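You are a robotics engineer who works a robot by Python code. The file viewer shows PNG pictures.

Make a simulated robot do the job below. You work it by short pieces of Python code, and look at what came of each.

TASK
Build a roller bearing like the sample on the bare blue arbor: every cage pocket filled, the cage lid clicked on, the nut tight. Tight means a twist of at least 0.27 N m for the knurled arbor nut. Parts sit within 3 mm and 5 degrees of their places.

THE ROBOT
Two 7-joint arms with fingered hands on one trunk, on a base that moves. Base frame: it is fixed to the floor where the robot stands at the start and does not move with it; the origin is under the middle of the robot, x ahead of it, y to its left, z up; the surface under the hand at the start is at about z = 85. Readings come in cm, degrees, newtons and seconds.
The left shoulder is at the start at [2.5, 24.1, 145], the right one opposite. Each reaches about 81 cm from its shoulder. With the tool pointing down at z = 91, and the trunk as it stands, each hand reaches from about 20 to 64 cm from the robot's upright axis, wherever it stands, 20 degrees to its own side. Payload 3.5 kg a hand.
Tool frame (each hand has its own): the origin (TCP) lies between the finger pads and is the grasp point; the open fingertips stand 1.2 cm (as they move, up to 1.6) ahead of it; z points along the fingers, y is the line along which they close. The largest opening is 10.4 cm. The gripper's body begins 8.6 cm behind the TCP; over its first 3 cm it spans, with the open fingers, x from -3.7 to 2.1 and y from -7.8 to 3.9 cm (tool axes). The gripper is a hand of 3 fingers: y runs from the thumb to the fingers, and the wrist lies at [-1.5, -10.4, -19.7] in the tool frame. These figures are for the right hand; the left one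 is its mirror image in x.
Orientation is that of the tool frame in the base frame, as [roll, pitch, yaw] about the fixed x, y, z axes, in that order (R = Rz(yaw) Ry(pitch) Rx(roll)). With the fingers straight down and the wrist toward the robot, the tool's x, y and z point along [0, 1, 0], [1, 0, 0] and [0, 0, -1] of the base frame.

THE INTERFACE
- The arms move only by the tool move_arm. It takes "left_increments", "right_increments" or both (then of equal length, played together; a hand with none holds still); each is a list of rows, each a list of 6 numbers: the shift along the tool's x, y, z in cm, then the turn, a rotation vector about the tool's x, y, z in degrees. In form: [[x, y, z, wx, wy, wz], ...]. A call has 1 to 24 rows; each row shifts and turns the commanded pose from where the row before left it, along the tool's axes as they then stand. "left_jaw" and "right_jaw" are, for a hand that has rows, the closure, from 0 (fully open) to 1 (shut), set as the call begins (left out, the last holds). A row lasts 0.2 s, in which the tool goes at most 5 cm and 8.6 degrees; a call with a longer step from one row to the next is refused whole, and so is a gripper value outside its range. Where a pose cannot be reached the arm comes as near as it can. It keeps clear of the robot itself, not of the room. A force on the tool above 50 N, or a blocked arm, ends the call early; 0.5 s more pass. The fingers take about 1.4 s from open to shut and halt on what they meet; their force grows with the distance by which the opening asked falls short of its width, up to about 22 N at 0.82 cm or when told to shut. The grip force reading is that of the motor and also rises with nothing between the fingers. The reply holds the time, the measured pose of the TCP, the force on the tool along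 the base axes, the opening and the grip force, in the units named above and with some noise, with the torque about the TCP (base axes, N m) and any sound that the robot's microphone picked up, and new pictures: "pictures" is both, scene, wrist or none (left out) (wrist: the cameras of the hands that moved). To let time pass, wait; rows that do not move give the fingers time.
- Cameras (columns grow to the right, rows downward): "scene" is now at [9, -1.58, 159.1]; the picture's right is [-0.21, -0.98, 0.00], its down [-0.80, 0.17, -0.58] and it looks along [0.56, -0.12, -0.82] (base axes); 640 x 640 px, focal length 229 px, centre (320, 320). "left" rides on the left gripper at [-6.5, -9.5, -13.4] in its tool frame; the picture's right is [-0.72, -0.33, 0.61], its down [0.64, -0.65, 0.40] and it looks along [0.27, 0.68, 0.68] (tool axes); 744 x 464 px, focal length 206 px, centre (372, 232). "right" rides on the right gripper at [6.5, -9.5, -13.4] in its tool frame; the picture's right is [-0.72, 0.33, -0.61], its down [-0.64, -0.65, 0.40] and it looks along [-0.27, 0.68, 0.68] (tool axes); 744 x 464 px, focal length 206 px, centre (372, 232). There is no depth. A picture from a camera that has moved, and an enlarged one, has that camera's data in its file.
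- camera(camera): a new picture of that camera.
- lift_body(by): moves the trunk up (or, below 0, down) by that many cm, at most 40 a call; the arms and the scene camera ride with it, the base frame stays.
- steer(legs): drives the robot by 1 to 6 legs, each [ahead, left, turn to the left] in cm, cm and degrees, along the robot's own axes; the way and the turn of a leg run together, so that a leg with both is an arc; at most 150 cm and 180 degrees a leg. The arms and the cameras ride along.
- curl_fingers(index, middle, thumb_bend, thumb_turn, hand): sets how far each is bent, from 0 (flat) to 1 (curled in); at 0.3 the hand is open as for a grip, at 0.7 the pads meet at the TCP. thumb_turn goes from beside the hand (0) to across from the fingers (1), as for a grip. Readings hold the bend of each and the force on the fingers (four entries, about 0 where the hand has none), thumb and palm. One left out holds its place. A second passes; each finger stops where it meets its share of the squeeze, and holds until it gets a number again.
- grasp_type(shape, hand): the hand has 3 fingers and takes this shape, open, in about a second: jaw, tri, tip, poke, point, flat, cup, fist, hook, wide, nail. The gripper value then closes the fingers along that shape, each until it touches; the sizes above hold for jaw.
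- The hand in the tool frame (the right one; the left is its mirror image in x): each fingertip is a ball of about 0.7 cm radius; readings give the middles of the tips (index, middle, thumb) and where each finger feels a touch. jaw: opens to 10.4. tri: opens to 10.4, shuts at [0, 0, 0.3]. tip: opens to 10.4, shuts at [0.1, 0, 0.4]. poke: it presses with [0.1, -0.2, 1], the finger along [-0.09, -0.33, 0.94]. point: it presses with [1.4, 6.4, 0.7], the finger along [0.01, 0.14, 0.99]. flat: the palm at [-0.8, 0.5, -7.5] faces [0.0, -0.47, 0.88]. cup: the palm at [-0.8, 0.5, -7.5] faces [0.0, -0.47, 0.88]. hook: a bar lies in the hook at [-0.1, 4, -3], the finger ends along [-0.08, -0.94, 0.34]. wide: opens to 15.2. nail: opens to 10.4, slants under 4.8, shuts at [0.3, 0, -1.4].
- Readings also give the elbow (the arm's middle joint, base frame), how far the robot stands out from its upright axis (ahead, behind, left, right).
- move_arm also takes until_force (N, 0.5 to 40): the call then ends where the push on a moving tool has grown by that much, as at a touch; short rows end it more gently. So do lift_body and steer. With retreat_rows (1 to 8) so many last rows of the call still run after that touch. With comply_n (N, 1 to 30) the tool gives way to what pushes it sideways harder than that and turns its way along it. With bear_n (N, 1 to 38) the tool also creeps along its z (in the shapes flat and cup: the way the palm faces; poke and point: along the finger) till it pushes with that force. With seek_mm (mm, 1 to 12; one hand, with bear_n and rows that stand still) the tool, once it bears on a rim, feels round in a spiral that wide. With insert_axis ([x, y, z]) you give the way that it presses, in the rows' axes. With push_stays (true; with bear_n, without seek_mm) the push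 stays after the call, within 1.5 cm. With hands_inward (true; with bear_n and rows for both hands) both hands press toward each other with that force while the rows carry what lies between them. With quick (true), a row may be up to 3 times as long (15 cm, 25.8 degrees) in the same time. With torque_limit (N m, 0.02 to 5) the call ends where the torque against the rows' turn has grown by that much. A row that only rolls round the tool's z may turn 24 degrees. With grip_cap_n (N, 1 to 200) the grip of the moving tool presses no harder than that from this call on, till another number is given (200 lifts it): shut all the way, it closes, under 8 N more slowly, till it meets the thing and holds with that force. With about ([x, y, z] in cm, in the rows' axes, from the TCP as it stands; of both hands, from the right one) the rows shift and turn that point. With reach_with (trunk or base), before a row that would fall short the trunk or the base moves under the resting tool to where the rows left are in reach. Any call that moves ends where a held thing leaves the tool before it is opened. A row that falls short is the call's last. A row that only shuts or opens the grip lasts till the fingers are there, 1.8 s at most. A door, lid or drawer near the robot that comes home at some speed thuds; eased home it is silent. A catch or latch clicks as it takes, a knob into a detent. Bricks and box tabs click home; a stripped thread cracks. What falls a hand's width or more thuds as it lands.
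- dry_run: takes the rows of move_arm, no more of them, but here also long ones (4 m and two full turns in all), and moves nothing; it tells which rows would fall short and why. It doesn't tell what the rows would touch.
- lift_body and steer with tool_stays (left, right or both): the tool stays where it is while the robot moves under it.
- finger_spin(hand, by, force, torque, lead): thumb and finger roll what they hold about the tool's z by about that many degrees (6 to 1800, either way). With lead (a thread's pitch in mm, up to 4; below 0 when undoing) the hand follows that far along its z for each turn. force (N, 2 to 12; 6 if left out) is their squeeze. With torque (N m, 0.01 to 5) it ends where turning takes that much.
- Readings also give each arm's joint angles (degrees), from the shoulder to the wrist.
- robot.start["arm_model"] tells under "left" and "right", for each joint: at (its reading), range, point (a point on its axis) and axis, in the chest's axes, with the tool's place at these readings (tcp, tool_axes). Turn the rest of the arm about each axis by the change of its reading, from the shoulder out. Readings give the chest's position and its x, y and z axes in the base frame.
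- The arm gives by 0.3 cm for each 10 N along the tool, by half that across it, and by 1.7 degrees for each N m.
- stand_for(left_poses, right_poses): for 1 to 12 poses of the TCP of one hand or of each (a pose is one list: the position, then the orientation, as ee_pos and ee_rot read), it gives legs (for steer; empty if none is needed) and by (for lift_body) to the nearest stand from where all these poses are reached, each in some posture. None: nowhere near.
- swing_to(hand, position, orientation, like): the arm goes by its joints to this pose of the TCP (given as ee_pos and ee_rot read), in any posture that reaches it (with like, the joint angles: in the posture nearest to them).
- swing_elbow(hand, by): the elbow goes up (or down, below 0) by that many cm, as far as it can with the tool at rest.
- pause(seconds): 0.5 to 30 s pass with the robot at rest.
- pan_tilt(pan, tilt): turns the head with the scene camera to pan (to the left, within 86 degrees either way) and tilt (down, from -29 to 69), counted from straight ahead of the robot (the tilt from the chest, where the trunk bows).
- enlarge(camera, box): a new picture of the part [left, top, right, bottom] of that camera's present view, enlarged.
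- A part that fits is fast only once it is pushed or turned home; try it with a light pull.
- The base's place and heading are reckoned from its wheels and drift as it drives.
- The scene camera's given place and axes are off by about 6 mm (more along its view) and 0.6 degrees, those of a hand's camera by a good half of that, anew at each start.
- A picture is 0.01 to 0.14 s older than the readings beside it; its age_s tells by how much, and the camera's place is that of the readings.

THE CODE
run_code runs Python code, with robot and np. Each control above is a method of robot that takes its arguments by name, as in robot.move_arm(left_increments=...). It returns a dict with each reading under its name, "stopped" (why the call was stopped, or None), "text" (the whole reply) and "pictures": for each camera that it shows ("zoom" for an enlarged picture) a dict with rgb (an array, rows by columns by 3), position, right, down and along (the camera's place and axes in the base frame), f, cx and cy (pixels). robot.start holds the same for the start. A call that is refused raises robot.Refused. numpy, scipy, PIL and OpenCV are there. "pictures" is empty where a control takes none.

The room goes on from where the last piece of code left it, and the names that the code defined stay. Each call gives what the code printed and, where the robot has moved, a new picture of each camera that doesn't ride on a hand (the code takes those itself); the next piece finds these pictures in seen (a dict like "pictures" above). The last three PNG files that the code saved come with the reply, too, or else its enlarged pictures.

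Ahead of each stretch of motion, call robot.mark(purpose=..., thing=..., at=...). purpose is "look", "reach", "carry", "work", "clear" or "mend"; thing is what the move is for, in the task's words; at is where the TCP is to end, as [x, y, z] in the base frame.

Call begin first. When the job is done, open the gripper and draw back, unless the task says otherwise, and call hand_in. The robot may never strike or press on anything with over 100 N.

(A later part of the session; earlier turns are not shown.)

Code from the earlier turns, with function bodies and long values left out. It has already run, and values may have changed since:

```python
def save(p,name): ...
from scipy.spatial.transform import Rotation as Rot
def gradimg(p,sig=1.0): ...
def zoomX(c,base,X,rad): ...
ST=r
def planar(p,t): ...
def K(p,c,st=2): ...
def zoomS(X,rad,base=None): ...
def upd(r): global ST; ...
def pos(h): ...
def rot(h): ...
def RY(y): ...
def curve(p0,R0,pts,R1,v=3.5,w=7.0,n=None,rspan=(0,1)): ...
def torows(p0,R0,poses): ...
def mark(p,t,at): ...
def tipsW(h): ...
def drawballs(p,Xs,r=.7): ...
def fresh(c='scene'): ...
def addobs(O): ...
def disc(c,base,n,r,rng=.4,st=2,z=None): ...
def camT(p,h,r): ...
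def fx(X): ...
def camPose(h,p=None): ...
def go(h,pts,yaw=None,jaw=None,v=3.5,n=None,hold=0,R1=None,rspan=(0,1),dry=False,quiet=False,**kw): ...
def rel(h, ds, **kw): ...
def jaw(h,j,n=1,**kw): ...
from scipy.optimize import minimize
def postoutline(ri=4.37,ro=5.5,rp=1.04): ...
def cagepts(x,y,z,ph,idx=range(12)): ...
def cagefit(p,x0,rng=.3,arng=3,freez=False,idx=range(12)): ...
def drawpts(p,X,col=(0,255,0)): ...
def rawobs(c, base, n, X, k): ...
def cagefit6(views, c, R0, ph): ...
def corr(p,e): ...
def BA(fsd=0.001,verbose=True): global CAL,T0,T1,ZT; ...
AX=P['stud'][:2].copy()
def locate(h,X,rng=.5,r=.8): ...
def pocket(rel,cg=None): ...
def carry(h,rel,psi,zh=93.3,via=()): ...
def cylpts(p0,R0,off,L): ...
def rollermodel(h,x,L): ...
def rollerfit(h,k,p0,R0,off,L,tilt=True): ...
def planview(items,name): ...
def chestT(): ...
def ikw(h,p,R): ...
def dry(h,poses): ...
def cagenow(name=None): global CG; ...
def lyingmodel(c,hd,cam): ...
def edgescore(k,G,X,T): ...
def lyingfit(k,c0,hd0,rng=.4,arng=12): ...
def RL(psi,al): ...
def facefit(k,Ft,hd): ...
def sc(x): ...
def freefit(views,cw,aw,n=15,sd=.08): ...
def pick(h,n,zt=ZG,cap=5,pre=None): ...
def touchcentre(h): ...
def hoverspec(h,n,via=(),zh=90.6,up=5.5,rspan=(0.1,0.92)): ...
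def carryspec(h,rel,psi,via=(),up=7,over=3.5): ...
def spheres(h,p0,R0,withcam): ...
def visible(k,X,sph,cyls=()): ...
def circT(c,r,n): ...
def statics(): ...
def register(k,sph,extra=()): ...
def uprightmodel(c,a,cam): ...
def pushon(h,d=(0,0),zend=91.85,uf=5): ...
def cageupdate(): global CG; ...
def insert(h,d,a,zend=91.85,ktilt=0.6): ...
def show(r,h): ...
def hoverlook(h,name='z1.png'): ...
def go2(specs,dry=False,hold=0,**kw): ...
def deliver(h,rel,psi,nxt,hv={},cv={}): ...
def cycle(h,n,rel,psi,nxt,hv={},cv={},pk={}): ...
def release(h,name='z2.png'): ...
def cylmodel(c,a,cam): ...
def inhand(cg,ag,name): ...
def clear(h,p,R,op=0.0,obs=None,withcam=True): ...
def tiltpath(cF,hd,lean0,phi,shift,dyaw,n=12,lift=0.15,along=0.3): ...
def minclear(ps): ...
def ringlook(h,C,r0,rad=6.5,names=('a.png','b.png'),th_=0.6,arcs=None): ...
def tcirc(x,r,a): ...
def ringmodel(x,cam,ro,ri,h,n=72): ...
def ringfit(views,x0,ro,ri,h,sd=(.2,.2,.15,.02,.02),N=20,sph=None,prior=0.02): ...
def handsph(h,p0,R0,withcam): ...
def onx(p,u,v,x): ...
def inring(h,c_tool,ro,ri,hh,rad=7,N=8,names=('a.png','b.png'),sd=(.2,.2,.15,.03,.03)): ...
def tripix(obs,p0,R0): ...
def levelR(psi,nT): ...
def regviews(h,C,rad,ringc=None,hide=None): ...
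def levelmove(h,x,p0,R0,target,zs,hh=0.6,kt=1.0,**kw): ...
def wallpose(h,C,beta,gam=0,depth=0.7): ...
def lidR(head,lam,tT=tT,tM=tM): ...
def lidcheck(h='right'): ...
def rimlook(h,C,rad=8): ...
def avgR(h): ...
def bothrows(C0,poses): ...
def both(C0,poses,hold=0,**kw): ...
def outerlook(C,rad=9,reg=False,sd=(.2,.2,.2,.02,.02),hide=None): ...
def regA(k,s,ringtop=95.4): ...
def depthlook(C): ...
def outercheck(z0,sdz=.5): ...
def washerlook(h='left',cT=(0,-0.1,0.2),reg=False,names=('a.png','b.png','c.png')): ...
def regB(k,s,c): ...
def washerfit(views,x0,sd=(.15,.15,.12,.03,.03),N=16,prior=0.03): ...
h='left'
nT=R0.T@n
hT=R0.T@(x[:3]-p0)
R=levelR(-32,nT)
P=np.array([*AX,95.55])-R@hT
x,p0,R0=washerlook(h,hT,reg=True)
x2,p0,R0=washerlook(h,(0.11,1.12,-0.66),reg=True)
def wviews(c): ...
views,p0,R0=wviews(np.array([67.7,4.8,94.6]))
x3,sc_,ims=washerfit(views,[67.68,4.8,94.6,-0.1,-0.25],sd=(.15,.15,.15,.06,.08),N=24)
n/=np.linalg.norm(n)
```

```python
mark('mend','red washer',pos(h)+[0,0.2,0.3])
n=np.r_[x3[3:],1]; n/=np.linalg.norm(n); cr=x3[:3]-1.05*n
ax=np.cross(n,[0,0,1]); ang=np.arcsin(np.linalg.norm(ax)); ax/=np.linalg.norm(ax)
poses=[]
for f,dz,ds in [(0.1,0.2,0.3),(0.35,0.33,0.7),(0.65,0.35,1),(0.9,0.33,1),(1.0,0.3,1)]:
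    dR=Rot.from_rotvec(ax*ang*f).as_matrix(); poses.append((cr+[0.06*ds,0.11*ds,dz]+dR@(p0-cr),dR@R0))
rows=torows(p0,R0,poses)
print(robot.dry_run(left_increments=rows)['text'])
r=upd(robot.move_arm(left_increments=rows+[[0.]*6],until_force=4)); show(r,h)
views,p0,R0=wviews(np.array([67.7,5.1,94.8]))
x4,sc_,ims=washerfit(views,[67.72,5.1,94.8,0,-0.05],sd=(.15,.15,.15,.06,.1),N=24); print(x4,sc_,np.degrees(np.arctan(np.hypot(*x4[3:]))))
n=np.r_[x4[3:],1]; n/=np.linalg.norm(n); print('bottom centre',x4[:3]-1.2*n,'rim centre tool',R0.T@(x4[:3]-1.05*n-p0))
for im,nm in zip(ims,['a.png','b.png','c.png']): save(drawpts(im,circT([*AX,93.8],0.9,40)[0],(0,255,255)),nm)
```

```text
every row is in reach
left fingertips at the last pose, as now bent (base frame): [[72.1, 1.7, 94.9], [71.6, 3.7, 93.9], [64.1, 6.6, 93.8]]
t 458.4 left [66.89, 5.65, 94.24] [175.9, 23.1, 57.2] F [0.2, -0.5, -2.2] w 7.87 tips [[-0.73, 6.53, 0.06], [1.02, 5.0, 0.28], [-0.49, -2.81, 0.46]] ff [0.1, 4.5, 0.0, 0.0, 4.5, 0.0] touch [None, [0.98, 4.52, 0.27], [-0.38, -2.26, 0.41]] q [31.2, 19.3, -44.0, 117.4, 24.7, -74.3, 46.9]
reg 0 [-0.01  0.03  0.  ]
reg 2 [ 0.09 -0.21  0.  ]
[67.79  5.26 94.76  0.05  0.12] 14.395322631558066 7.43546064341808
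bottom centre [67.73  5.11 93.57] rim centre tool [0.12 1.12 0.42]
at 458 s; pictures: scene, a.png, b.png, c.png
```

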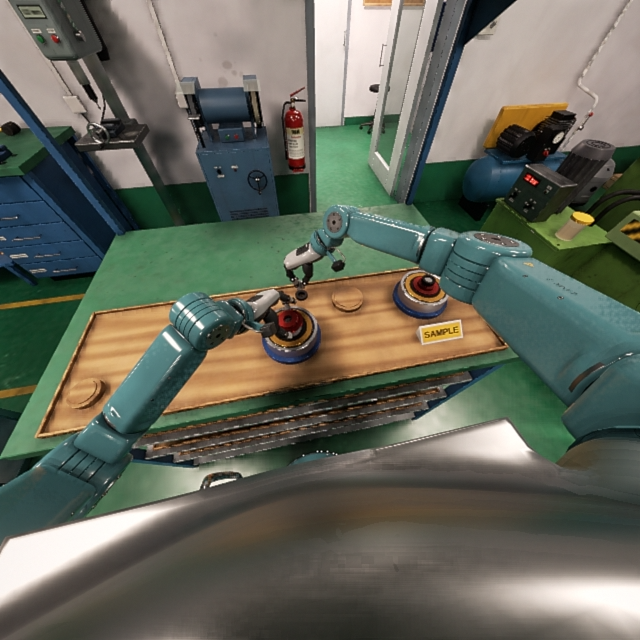

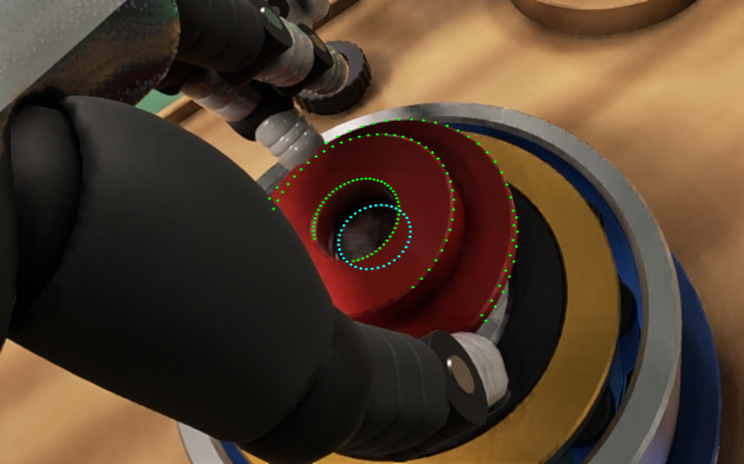

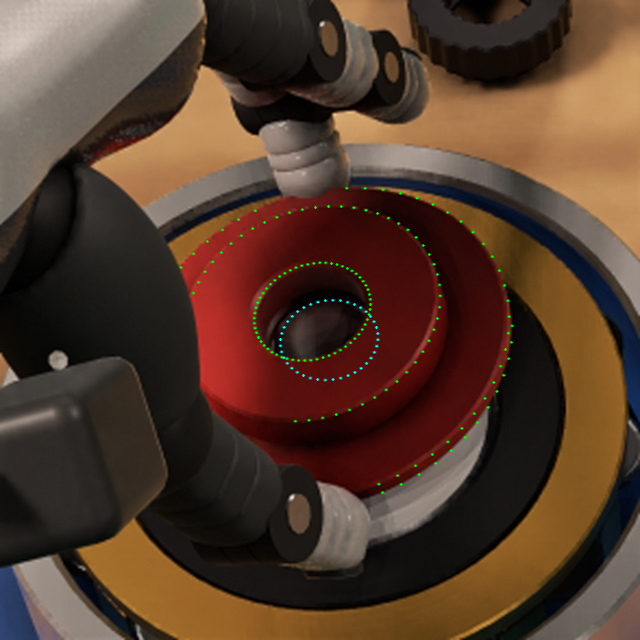

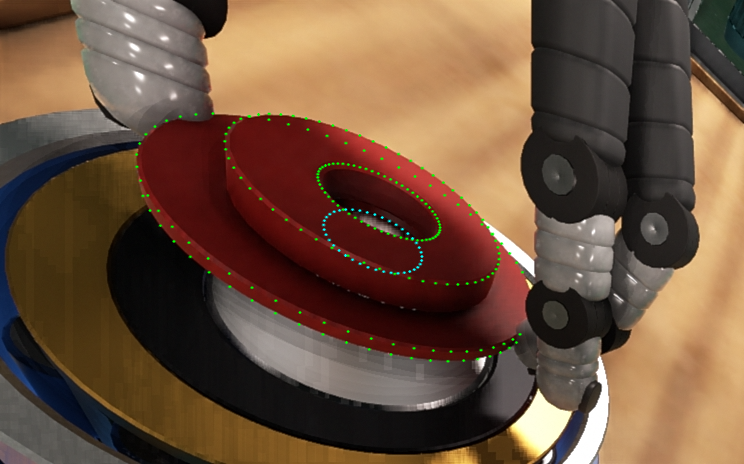

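```python
mark('carry','red washer',pos(h)-[0,0,1.6])
cb=x4[:3]-1.2*n
ax=np.cross(n,[0,0,1]); ang=np.arcsin(np.linalg.norm(ax)); ax/=np.linalg.norm(ax)
poses=[]
for f,dz in [(0.4,0.0),(0.8,-0.05),(0.9,-0.15),(0.9,-0.3),(0.9,-0.45),(0.9,-0.6)]:
    dR=Rot.from_rotvec(ax*ang*f).as_matrix(); poses.append((cb+[0.01,0.0,dz]+dR@(p0-cb),dR@R0))
rows=torows(p0,R0,poses)
r=upd(robot.move_arm(left_increments=rows+[[0.]*6],until_force=1.5)); show(r,h)
def wfit(c,t=(0,0)):
    views,p0,R0=wviews(np.array(c))
    x4,sc_,ims=washerfit(views,[*c,*t],sd=(.15,.15,.2,.06,.1),N=24); print(x4,sc_,np.degrees(np.arctan(np.hypot(*x4[3:]))))
    n=np.r_[x4[3:],1]; n/=np.linalg.norm(n); print('bottom centre',x4[:3]-1.2*n,'rim centre tool',R0.T@(x4[:3]-1.05*n-p0))
    for im,nm in zip(ims,['a.png','b.png','c.png']): save(drawpts(im,circT([*AX,93.8],0.9,40)[0],(0,255,255)),nm)
    return x4,n,p0,R0
x4,n,p0,R0=wfit([67.73,5.1,pos(h)[2]+0.55])
```

```text
t 460.0 left [66.87, 5.55, 93.58] [176.9, 16.5, 57.5] F [-0.5, -0.5, -1.0] w 7.87 tips [[-0.73, 6.53, 0.06], [1.02, 5.0, 0.28], [-0.49, -2.81, 0.46]] ff [0.0, 4.4, 0.1, 0.0, 4.7, 0.0] touch [None, [0.99, 4.45, 0.29], [-0.36, -2.36, 0.4]] q [33.8, 17.2, -47.5, 116.6, 20.2, -79.9, 46.9]
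reg 0 [0.09 0.   0.  ]
reg 2 [ 0.1  -0.23  0.  ]
[67.71  5.09 94.2  -0.02 -0.01] 14.545624618406572 1.1343617235817594
bottom centre [67.73  5.11 93.  ] rim centre tool [0.12 1.13 0.44]
at 460 s; pictures: scene, a.png, b.png, c.png
```

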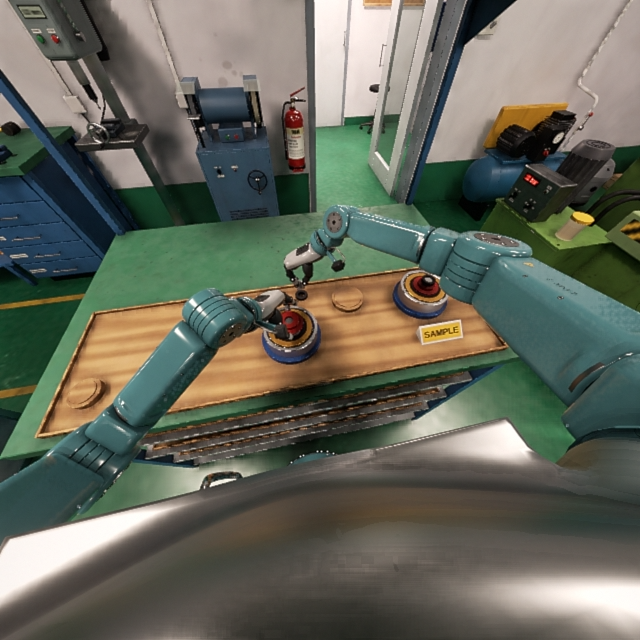

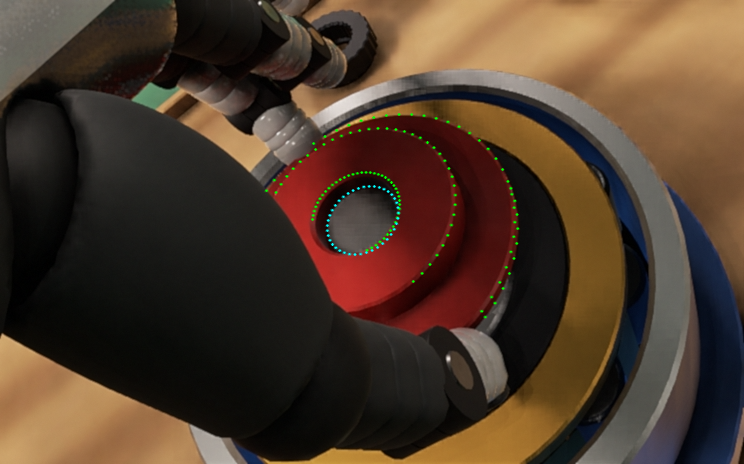

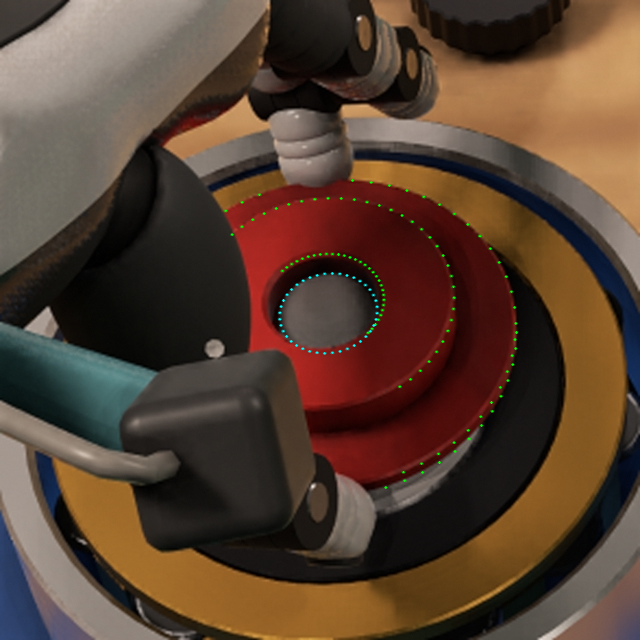

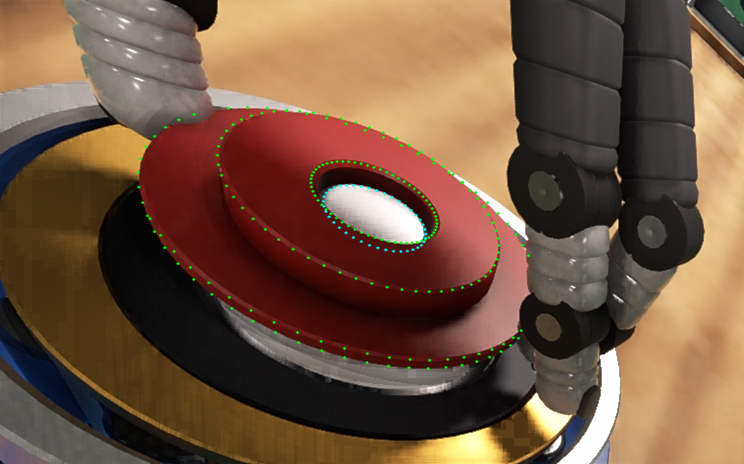

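```python
mark('carry','red washer',pos(h)-[0,0,0.95])
r=rel(h,[[0,0,-0.15],[0,0,-0.25],[0,0,-0.25],[0,0,-0.2],[0,0,-0.1],[0,0,0]],until_force=2.0)
x4,n,p0,R0=wfit([67.73,5.1,pos(h)[2]+0.6])
```

```text
t 461.4 left [66.86, 5.51, 92.56] [177.0, 16.5, 57.5] F [-0.4, 1.1, -2.1] w 7.9 tips [[-0.73, 6.53, 0.06], [1.02, 5.0, 0.28], [-0.49, -2.81, 0.46]] ff [0.1, 4.1, 0.1, 0.0, 4.9, 0.0] touch [None, [1.03, 4.43, 0.33], [-0.37, -2.47, 0.54]] q [33.0, 17.3, -47.8, 115.6, 19.5, -78.4, 46.8]
   cam-pose [66.76  5.71 92.58]
reg 0 [0.   0.09 0.  ]
reg 2 [ 0.13 -0.24  0.  ]
[67.67  5.04 93.28 -0.01 -0.02] 13.171594329644982 1.5479952649004194
bottom centre [67.69  5.06 92.08] rim centre tool [0.12 1.07 0.38]
at 461 s; pictures: scene, a.png, b.png, c.png
```

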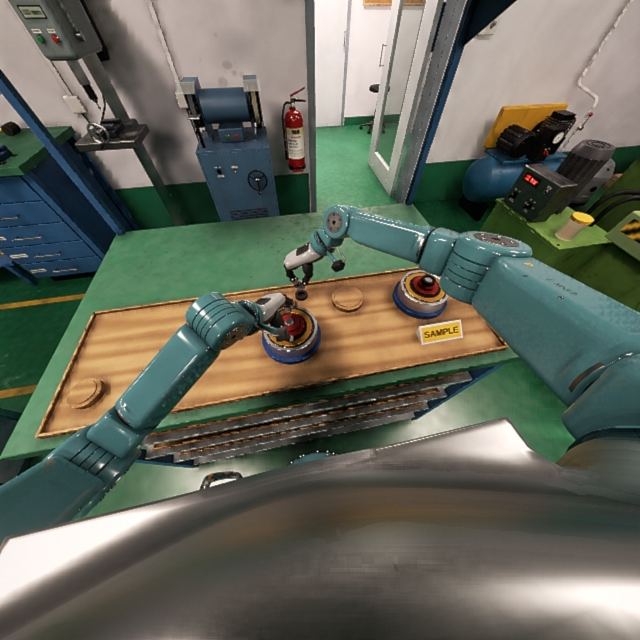

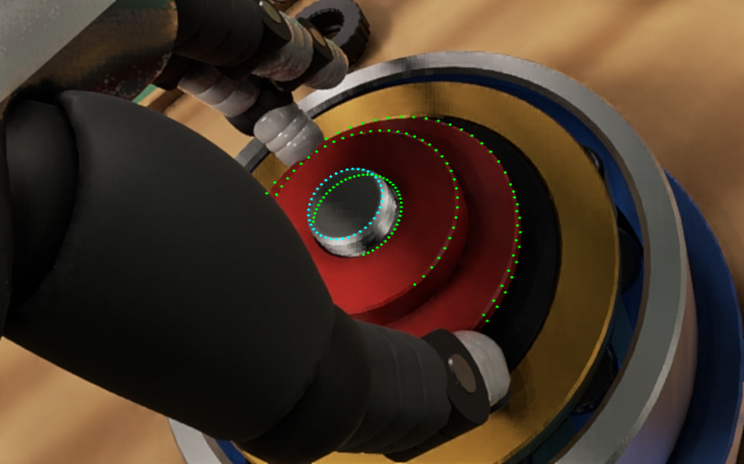

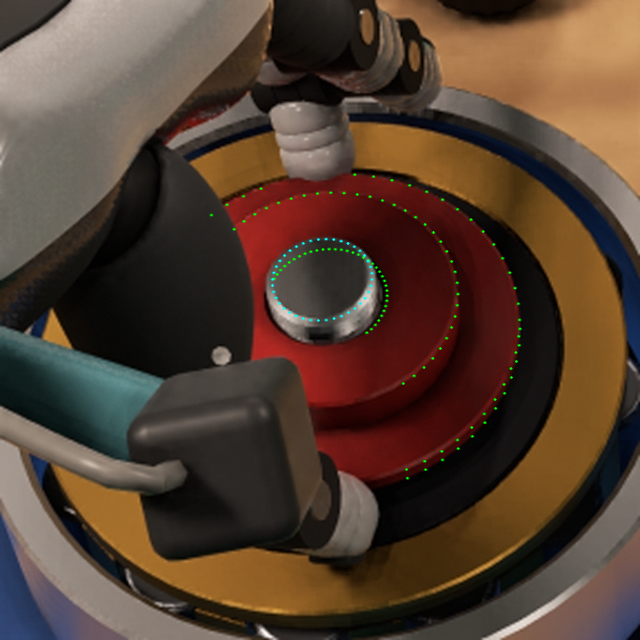

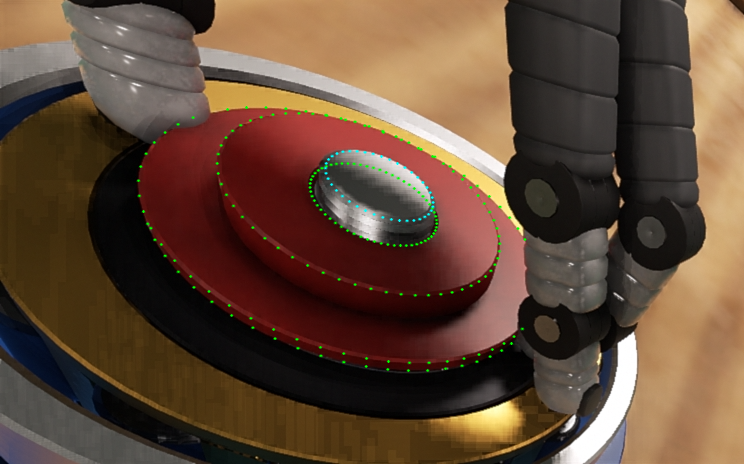

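```python
mark('clear','red washer',pos(h))
r=upd(robot.curl_fingers(middle=0.29,thumb_bend=0.38,hand=h)); show(r,h); print(r['left_bend'])
x4,n,p0,R0=wfit([67.73,5.06,92.6])
```

```text
t 462.7 left [66.83, 5.49, 92.52] [177.0, 16.6, 57.5] F [0.6, 0.6, -0.1] w 9.36 tips [[-0.73, 6.53, 0.06], [0.96, 6.23, 0.2], [-0.23, -4.46, 0.46]] ff [0.1, 0.0, 0.0, 0.1, 0.4, 0.0] touch [None, None, [-0.03, -4.31, 1.3]] q [32.9, 17.3, -47.9, 115.6, 19.4, -78.3, 46.8]
[0.26, 0.28, 0.35, 0.97]
reg 0 [-0.01  0.09  0.  ]
reg 2 [ 0.13 -0.23  0.  ]
[67.72  5.14 92.64  0.    0.02] 14.080032348626203 1.185371142560596
bottom centre [67.72  5.11 91.44] rim centre tool [0.38 1.03 0.92]
at 463 s; pictures: scene, a.png, b.png, c.png
```

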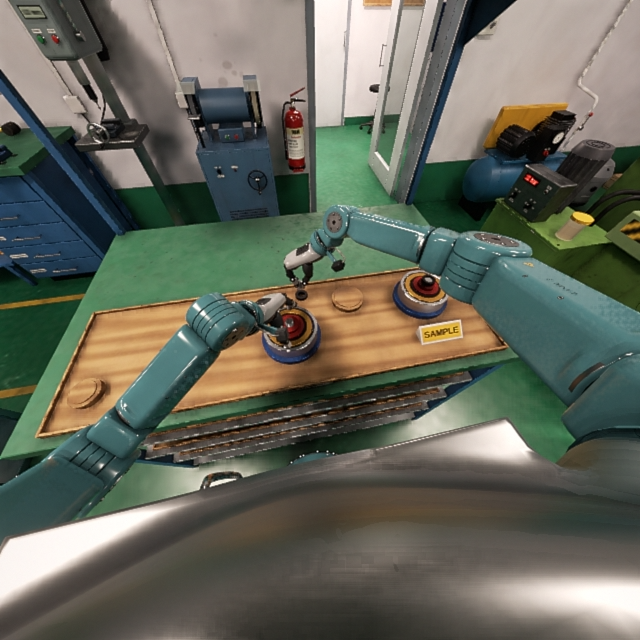

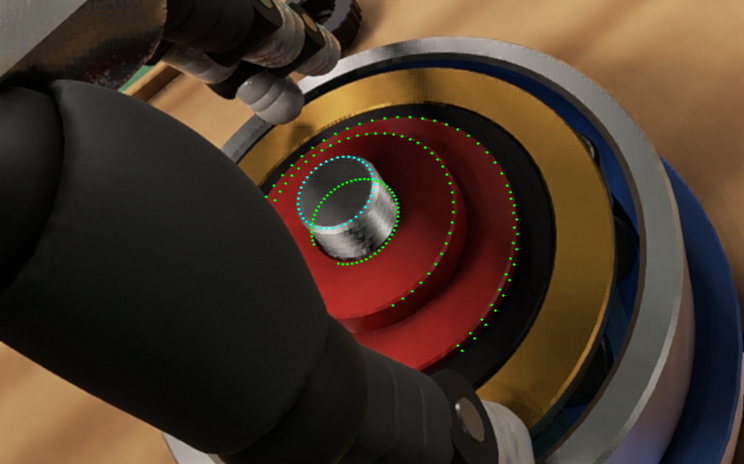

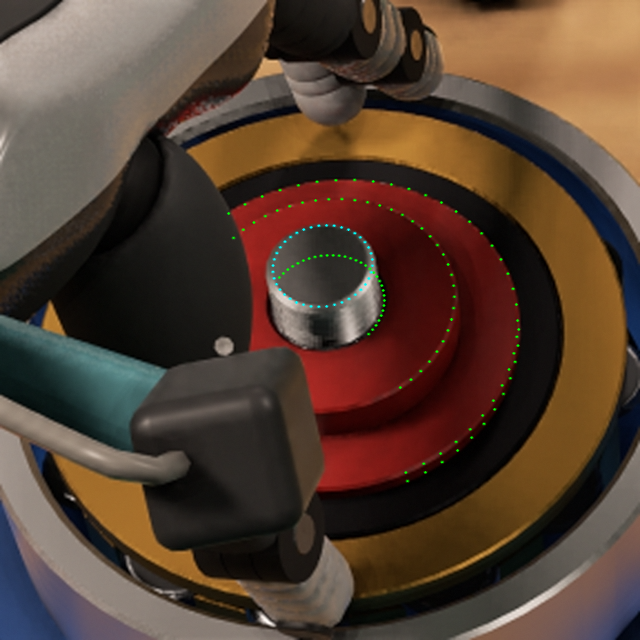

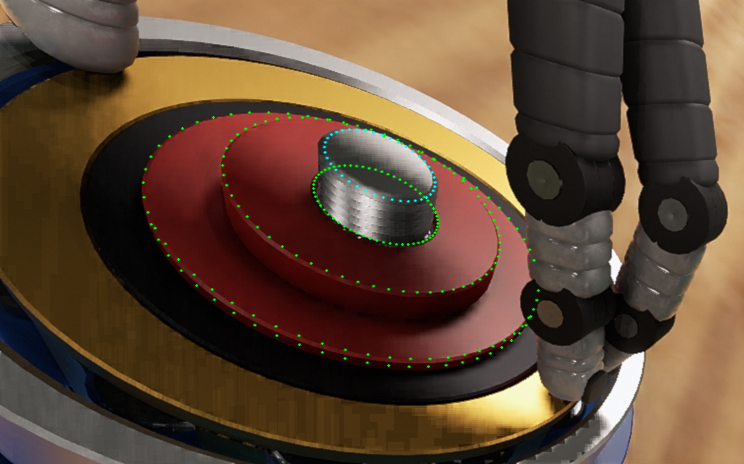

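```python
h='right'
b=fresh(h); p0,R0=camPose(h,b); print(p0, {k:v for k,v in ST.items() if k.startswith('right')})
c=np.array([79.88,-3.24,87.15])
v=[K(zoomX(h,b,c-[0,0,.5],3.0),h),zoomS(c-[0,0,.5],3.5,fresh('scene'))]
bl=fresh('left'); v.append(K(zoomX('left',bl,c-[0,0,.5],3.5),'left'))
X=np.concatenate([circT(c,1.9,48)[0],circT(c,1.0,24)[0],circT(c-[0,0,1.46],1.9,48)[0]])
save(drawpts(v[0],X),'a.png'); save(drawpts(v[1],X),'b.png')
save(K(zoomX(h,b,np.array([*AX,93.2]),1.5),h),'c.png')
```

```text
[79.89 -3.25 91.  ] {'right_ee_pos': [79.85, -3.19, 90.98], 'right_ee_rot': [179.9, 0.0, 145.3], 'right_ft_force': [-0.4, 0.2, -1.1], 'right_mean force': [-0.21, -0.14, 0.12], 'right_ft_torque': [-0.02, 0.0, 0.0], 'right_gripper_width': 0.01, 'right_gripper_force': 8.6, 'right_shape': 'jaw', 'right_bend': [0.7, 0.71, 0.7, 1.0], 'right_finger forces': [0.0, 0.0, 0.0, 0.0, 0.0, 0.0], 'right_fingertips': [[0.63, 0.26, 0.45], [-1.13, 0.15, 0.3], [-0.11, -0.53, 0.21]], 'right_joint angles': [76.1, 18.2, -81.4, 56.9, 97.3, -51.8, -42.0], 'right_elbow': [48.86, -21.08, 115.29]}
at 463 s; pictures: a.png, b.png, c.png
```

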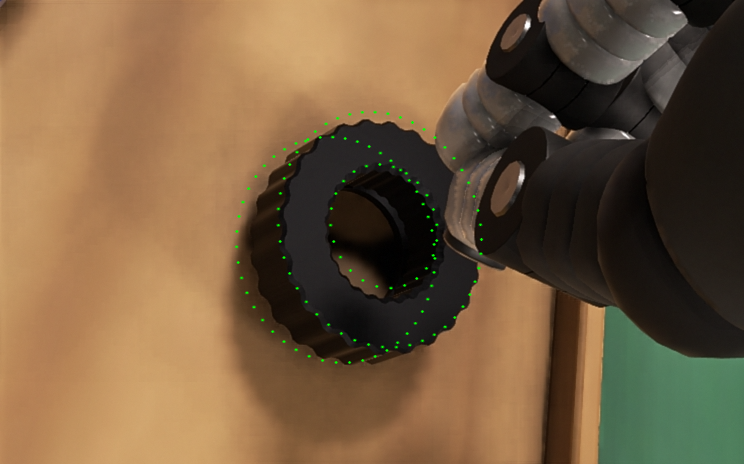

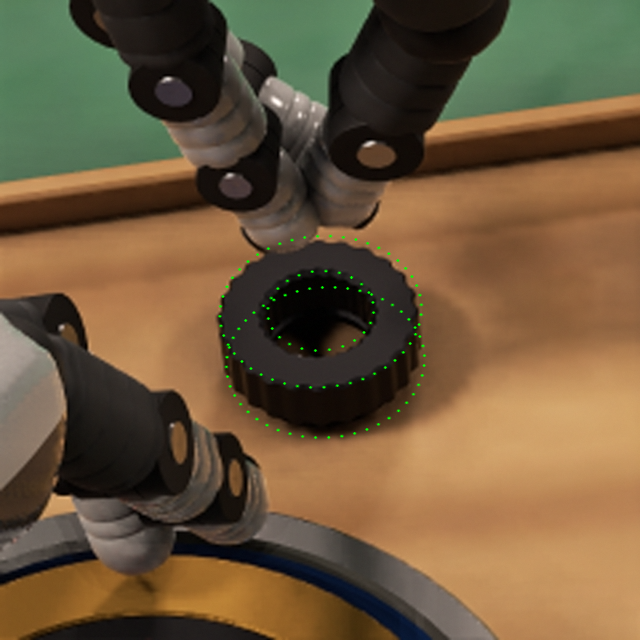

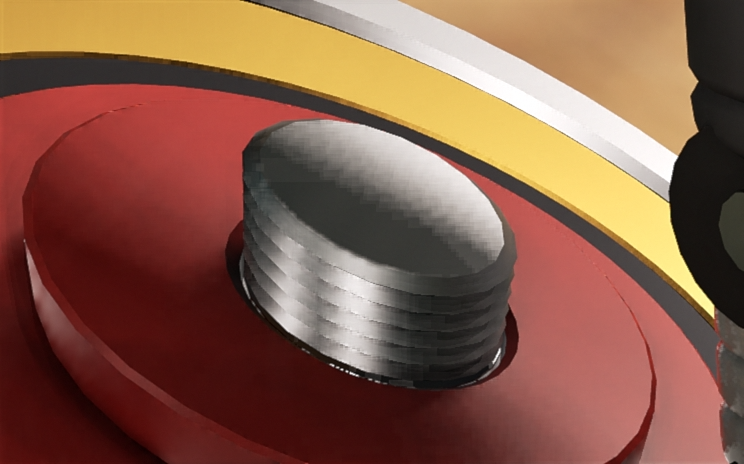

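```python
def nutfit(views,x0,sd=(.15,.15,.1,.03,.03),N=16,prior=0.03,sphs=None,ro=1.86,ri=1.06,hh=1.08):
    a=np.linspace(0,2*np.pi,60,endpoint=False); x0=np.array(x0,float); sd=np.array(sd); X0=tcirc(x0,ro,a)[0]
    def mod(x,cam):
        X1,T1,nn=tcirc(x,ro,a); X2,T2,_=tcirc(x,ri,a)
        near=((cam-X0)*(X0-x0[:3])).sum(1)>0
        return np.concatenate([X1,X2,X1[near]-hh*nn]),np.concatenate([T1,T2,T1[near]])
    Gs=[gradimg(p,2.5) for p in views]
    oks=[visible(p,mod(x0,p['position'])[0],s) if s is not None else np.ones(len(mod(x0,p['position'])[0]),bool) for p,s in zip(views,sphs or [None]*len(views))]
    def sc(z):
        x=x0+z*sd; t=0
        for p,G,ok in zip(views,Gs,oks):
            if ok.sum()>8: X,T_=mod(x,p['position']); t+=edgescore(p,G,X[ok],T_[ok])*ok.sum()/100
        return t-prior*(z**2).sum()
    rs=np.random.RandomState(1); best=None
    for i in range(N):
        z0=rs.randn(5)*(0.8 if i else 0); s=minimize(lambda z:-sc(z),z0,method='Nelder-Mead',options=dict(initial_simplex=z0+np.r_[np.zeros((1,5)),np.eye(5)*.4],xatol=1e-2,fatol=1e-3))
        if best is None or s.fun<best.fun: best=s
    x=x0+best.x*sd
    return x,-best.fun,[drawpts(p,mod(x,p['position'])[0][ok]) for p,ok in zip(views,oks)]
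def gam(p,g=0.5): return dict(p,rgb=(255*(p['rgb']/255.)**g).astype('uint8'))
for i in range(2):
    x,sc_,ims=nutfit([gam(v[i])],[*c,0,0],sd=(.15,.15,.01,.002,.002)); print(x,sc_); save(ims[0],'ab'[i]+'.png')
print([(j['at'],j['range']) for j in robot.start['arm_model']['right']['joints']] if 'joints' in robot.start['arm_model']['right'] else robot.start['arm_model']['right'])
for psi in (70,55,30,0,-30,-60):
    print(psi,dry(h,[([79.85,-3.2,96],RY(55)),([*AX,96],RY(55)),([*AX,94],RY(psi))]).split('\n')[0])
```

```text
[79.85 -3.35 87.15  0.    0.  ] 4.1986292777023015
[79.8  -3.16 87.15  0.   -0.  ] 4.654395356361183
{'at': [18.41, 32.4, -7.46, 108.08, 27.51, -82.7, 15.8], 'range': [[-66.0, 170.0], [-23.0, 147.0], [-147.0, 147.0], [2.0, 144.0], [-164.0, 164.0], [-115.0, 115.0], [-172.0, 172.0]], 'point': [[2.0, -17.35, 0.0], [2.0, -24.05, 0.0], [4.41, -28.9, -7.25], [12.81, -39.9, -23.45], [21.81, -38.85, -21.11], [37.57, -33.73, -11.95], [40.94, -33.74, -16.3]], 'axis': [[0.0, -1.0, 0.0], [-0.9488, 0.0, -0.3159], [0.2667, -0.5358, -0.8011], [-0.0447, -0.8372, 0.5451], [0.8324, 0.2705, 0.4836], [0.2155, -0.9621, 0.1672], [0.6121, -0.0003, -0.7907]], 'slides': [False, False, False, False, False, False, False], 'tcp': [48.27, -32.23, -31.54], 'tool_axes': [[-0.0002, 1.0, -0.0005], [0.9999, 0.0002, 0.013], [0.013, -0.0005, -0.9999]]}
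70 every row is in reach
55 every row is in reach
30 every row is in reach
0 every row is in reach
-30 right hand would fall short: row 3 (row 3: the arm would meet the other arm; short by 0.6 cm and 24.0 degrees; the last pose is in reach with the trunk moved by -10.0 cm; with reach_with the robot looks for a place from which the rows are in reach)
-60 right hand would fall short: row 3 (row 3: the arm would meet the other arm; short by 0.9 cm and 53.0 degrees; the last pose is in reach with the trunk moved by -5.0 cm; with reach_with the robot looks for a place from which the rows are in reach)
at 463 s; pictures: scene, a.png, b.png
```

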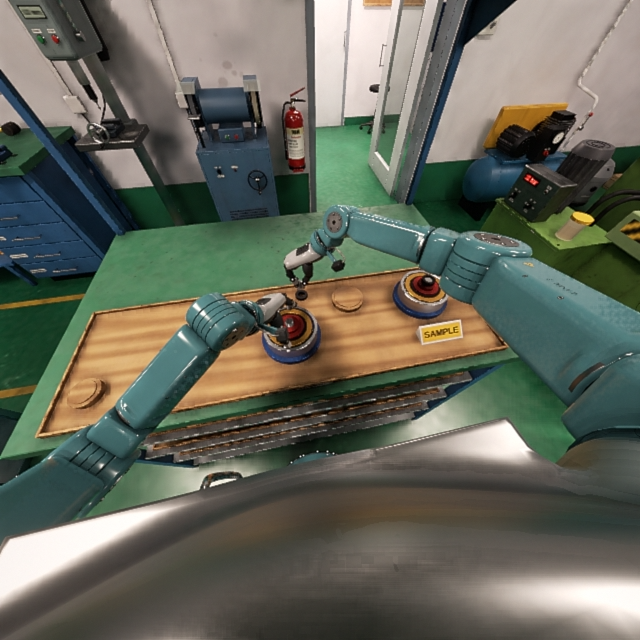

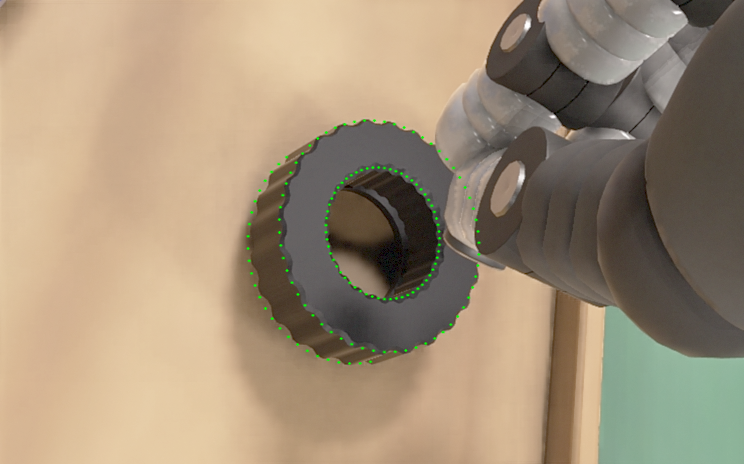

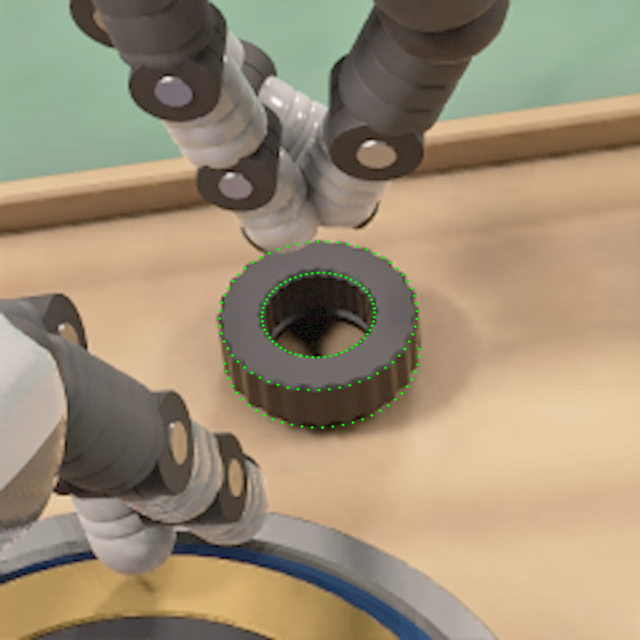

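```python
PN=np.array([79.85,-3.35,87.0])-RY(55)@[0.1,0,0]
mark('reach','knurled arbor nut',PN)
r=upd(robot.grasp_type(shape='tip',hand='right')); show(r,'right')
r=go2({'left':dict(pts=[[66.8,6.3,96.3],[65.6,17,96.5],[65,21,91]],yaw=-30,rspan=(0.15,1)),
       'right':dict(pts=[[PN[0],PN[1],89.5],PN+[0,0,0.25]],yaw=55,jaw=0.5)},hold=1,grip_cap_n=10)
b=fresh(h); p0,R0=camPose(h,b)
vv=K(zoomX(h,b,c-[0,0,.5],3.5),h)
x,sc_,ims=nutfit([gam(vv)],[79.85,-3.35,87.15,0,0],sd=(.15,.15,.01,.002,.002),sphs=[handsph(h,p0,R0,False)]); print(x,sc_,R0.T@(x[:3]-p0)); save(ims[0],'a.png')
save(zoomS(c,4.5,fresh('scene')),'b.png'); save(fresh('left'),'c.png')
```

```text
t 463.6 right [79.86, -3.2, 90.97] [179.9, 0.0, 145.3] F [0.7, -0.1, 0.2] w 9.32 tips [[0.1, 5.75, 0.25], [-0.88, -0.31, -4.61], [-0.04, -5.39, 0.3]] ff [0.1, 0.1, 0.0, 0.0, 0.0, 0.1] touch None q [76.1, 18.2, -81.4, 56.9, 97.3, -51.8, -42.0]
t 465.8 left [65.11, 20.81, 91.1] [179.8, 0.0, 59.7] F [0.4, 0.6, 0.3] w 9.92 tips [[-0.73, 6.53, 0.06], [1.1, 6.32, 0.38], [-0.08, -4.9, 0.26]] ff [0.0, 0.0, 0.0, 0.1, 0.0, 0.0] touch None q [24.5, 38.7, -46.2, 135.3, 16.4, -87.2, 45.6]
   cam-pose [65.06 20.99 91.13] err [ 0.06 -0.01  0.13] rot err [ 0.06 -0.33 -0.03]
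t 465.8 right [79.88, -3.22, 87.27] [179.9, 0.0, 145.3] F [-1.2, 0.2, -0.5] w 5.17 tips [[-0.05, 3.25, 0.4], [-0.89, -0.36, -4.65], [0.0, -3.39, 0.28]] ff [0.1, 0.0, 0.0, 0.0, 0.1, 0.1] touch None q [72.3, 15.4, -80.3, 50.6, 97.6, -50.0, -47.6]
   cam-pose [79.96 -3.31 87.25] err [ 0.02  0.1  -0.  ] rot err [ 0.09 -0.12  0.13]
[79.85 -3.38 87.15  0.    0.  ] 2.519492078847462 [ 0.05 -0.13  0.1 ]
at 466 s; pictures: scene, a.png, b.png, c.png
```

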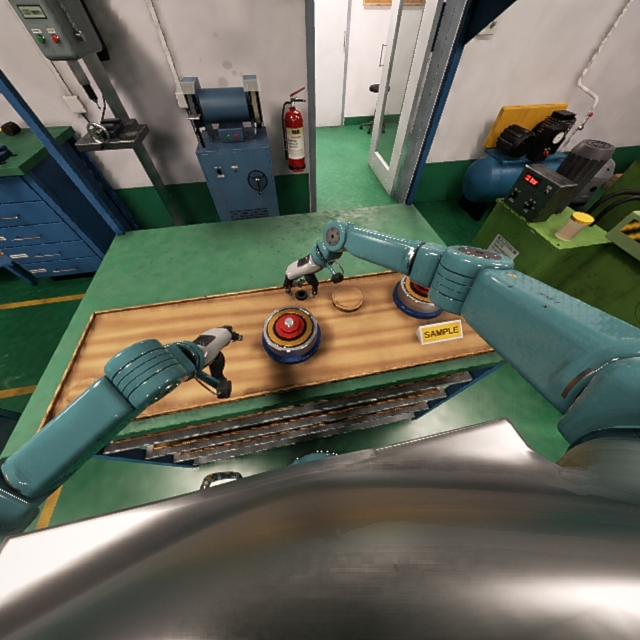

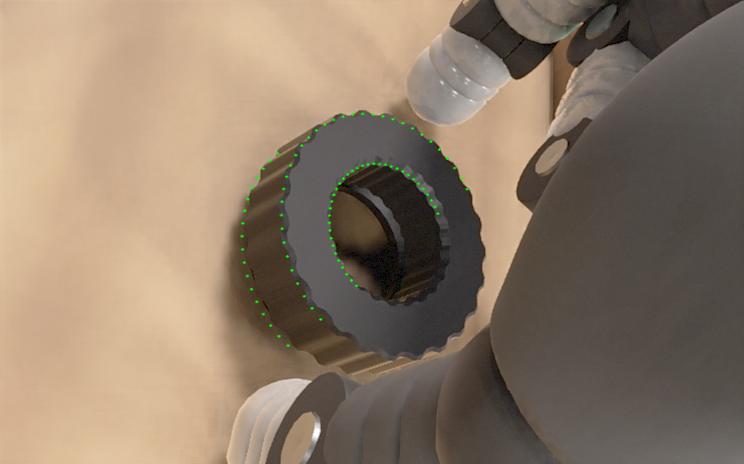

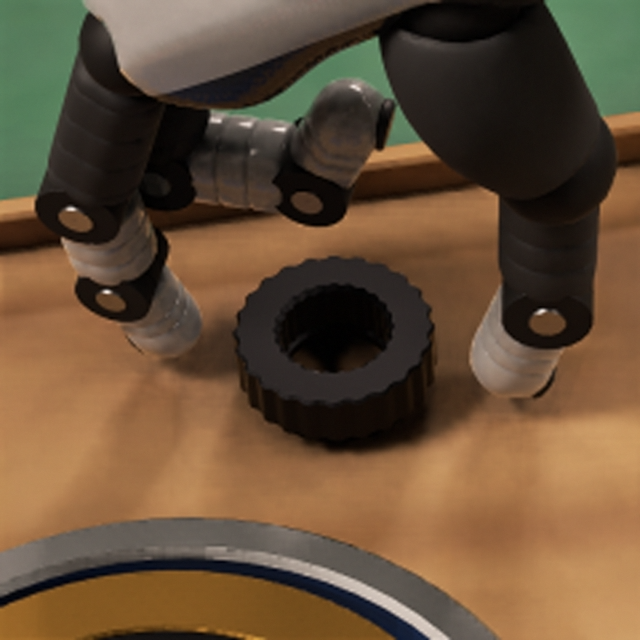

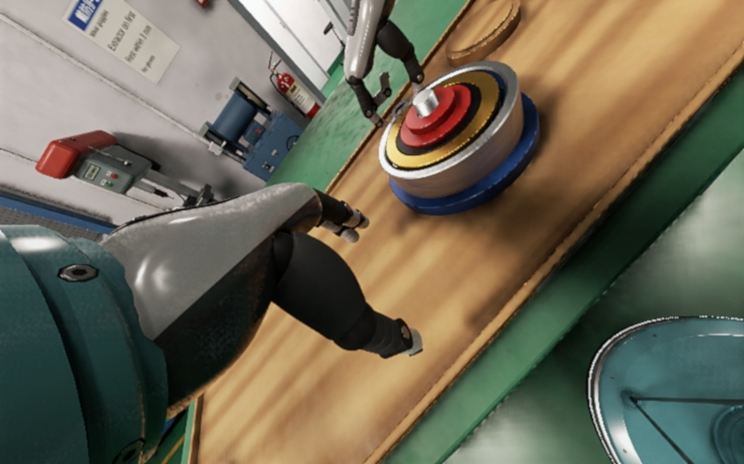

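```python
mark('reach','knurled arbor nut',[79.85,-3.35,86.95])
r=upd(robot.move_arm(right_increments=[[0.05,-0.04,0.17,0,0,0],[0.02,-0.02,0.12,0,0,0],[0.]*6],until_force=2.5)); show(r,h)
r=jaw(h,1.0,n=3,grip_cap_n=10)
b=fresh(h); p0,R0=camPose(h,b); print(p0)
vv=K(zoomX(h,b,c-[0,0,.5],3.5),h)
x,sc_,ims=nutfit([gam(vv)],[79.85,-3.35,87.15,0,0],sd=(.15,.15,.01,.002,.002),sphs=[handsph(h,p0,R0,False)]); print(x,sc_,R0.T@(x[:3]-p0)); save(ims[0],'a.png')
save(zoomS(c,4.5,fresh('scene')),'b.png')
```

```text
t 466.6 right [79.71, -3.37, 87.15] [179.9, 0.0, 145.3] F [-0.4, -0.2, -0.3] w 5.16 tips [[-0.05, 3.25, 0.4], [-0.89, -0.36, -4.65], [0.0, -3.39, 0.28]] ff [0.1, 0.0, 0.0, 0.0, 0.0, 0.1] touch None q [71.9, 15.6, -80.3, 50.9, 97.4, -49.7, -47.6]
t 468.3 right [79.71, -3.37, 87.12] [179.9, 0.0, 145.3] F [-0.8, 0.0, -0.1] w 3.48 tips [[0.17, 2.31, 0.45], [-0.9, -0.41, -5.31], [-0.02, -2.44, 0.31]] ff [8.6, 0.0, 0.0, 0.0, 8.6, 0.0] touch [[0.01, 1.79, 0.41], None, [0.12, -1.93, 0.32]] q [71.9, 15.5, -80.3, 50.8, 97.5, -49.7, -47.6]
[79.86 -3.29 86.92]
[79.73 -3.47 87.15  0.    0.  ] 2.115031253784782 [ 0.01 -0.22 -0.23]
at 468 s; pictures: scene, a.png, b.png
```

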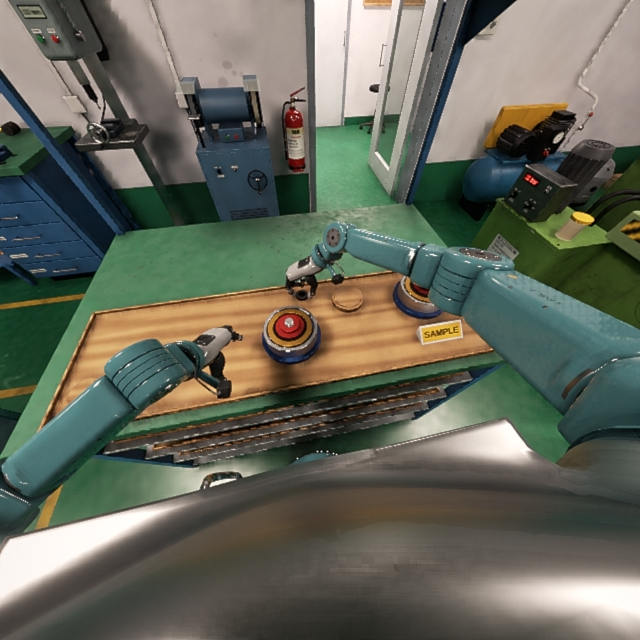

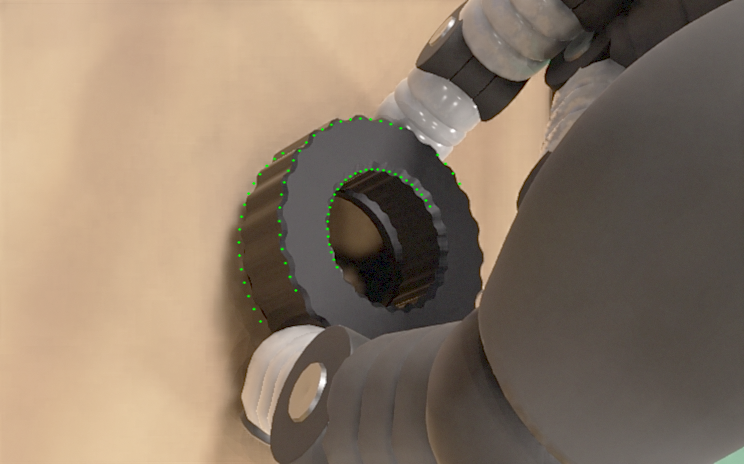

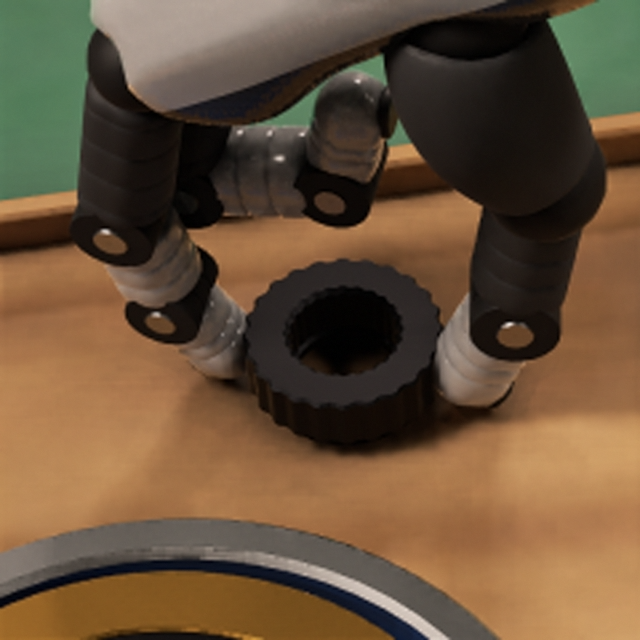

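```python
nT0=np.array([0.04,-0.15,-0.23])
R=RY(55); P=np.array([AX[0],AX[1]+0.04,95.8])-R@nT0
mark('carry','knurled arbor nut',P)
r=go(h,[[79.8,-3.3,95.0],[72.5,1.9,96.4],P],R1=R,n=18,hold=1)
def nviews(c,rad=3.2):
    out=[];sph=[]
    b=fresh('right'); p0,R0=camPose('right',b); bl=fresh('left'); s=fresh('scene')
    sr=handsph('right',p0,R0,True); sr=(sr[0],sr[1]*0.8); s0=handsph('right',p0,R0,False); s0=(s0[0],s0[1]*0.8)
    sl=handsph('left',*camPose('left',bl),False); sl=(np.concatenate([sl[0],sr[0]]),np.concatenate([sl[1],sr[1]]))
    for cam,base,sp in (('right',b,s0),('scene',s,sr),('left',bl,sl)):
        if cam=='scene': k=zoomS(c-[0,0,1.2],rad+1,s)
        else: k=K(zoomX(cam,base,c-[0,0,1.5],rad+0.8),cam)
        out.append(k); sph.append(sp)
    return out,sph,p0,R0
p0,R0=camPose(h); cN=p0+R0@nT0
vs,sph,p0,R0=nviews(cN)
for k,nm in zip(vs,['a.png','b.png','c.png']):
    X=np.concatenate([circT([*AX,92.6],2.37,48)[0],circT([*AX,93.8],0.9,24)[0],circT(cN,1.86,40)[0]])
    save(drawpts(gam(k,0.6),X),nm)
```

```text
t 470.6 right [78.08, -1.8, 94.74] [179.8, -0.1, 145.2] F [0.2, 0.8, -0.6] w 1.87 tips [[-0.04, 1.54, 0.36], [-0.9, -0.44, -4.74], [0.03, -1.68, 0.28]] ff [0.0, 0.1, 0.0, 0.0, 0.0, 0.1] touch None q [79.2, 22.8, -82.2, 69.4, 93.9, -53.0, -31.1]
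   > stopped in row 9 (right hand): the held thing left the tool; the commanded pose is now the measured one
   cam-pose [77.95 -2.02 94.74] err [10.1  -7.22 -0.83] rot err [0.07 0.06 0.09]
at 471 s; pictures: scene, a.png, b.png, c.png
```

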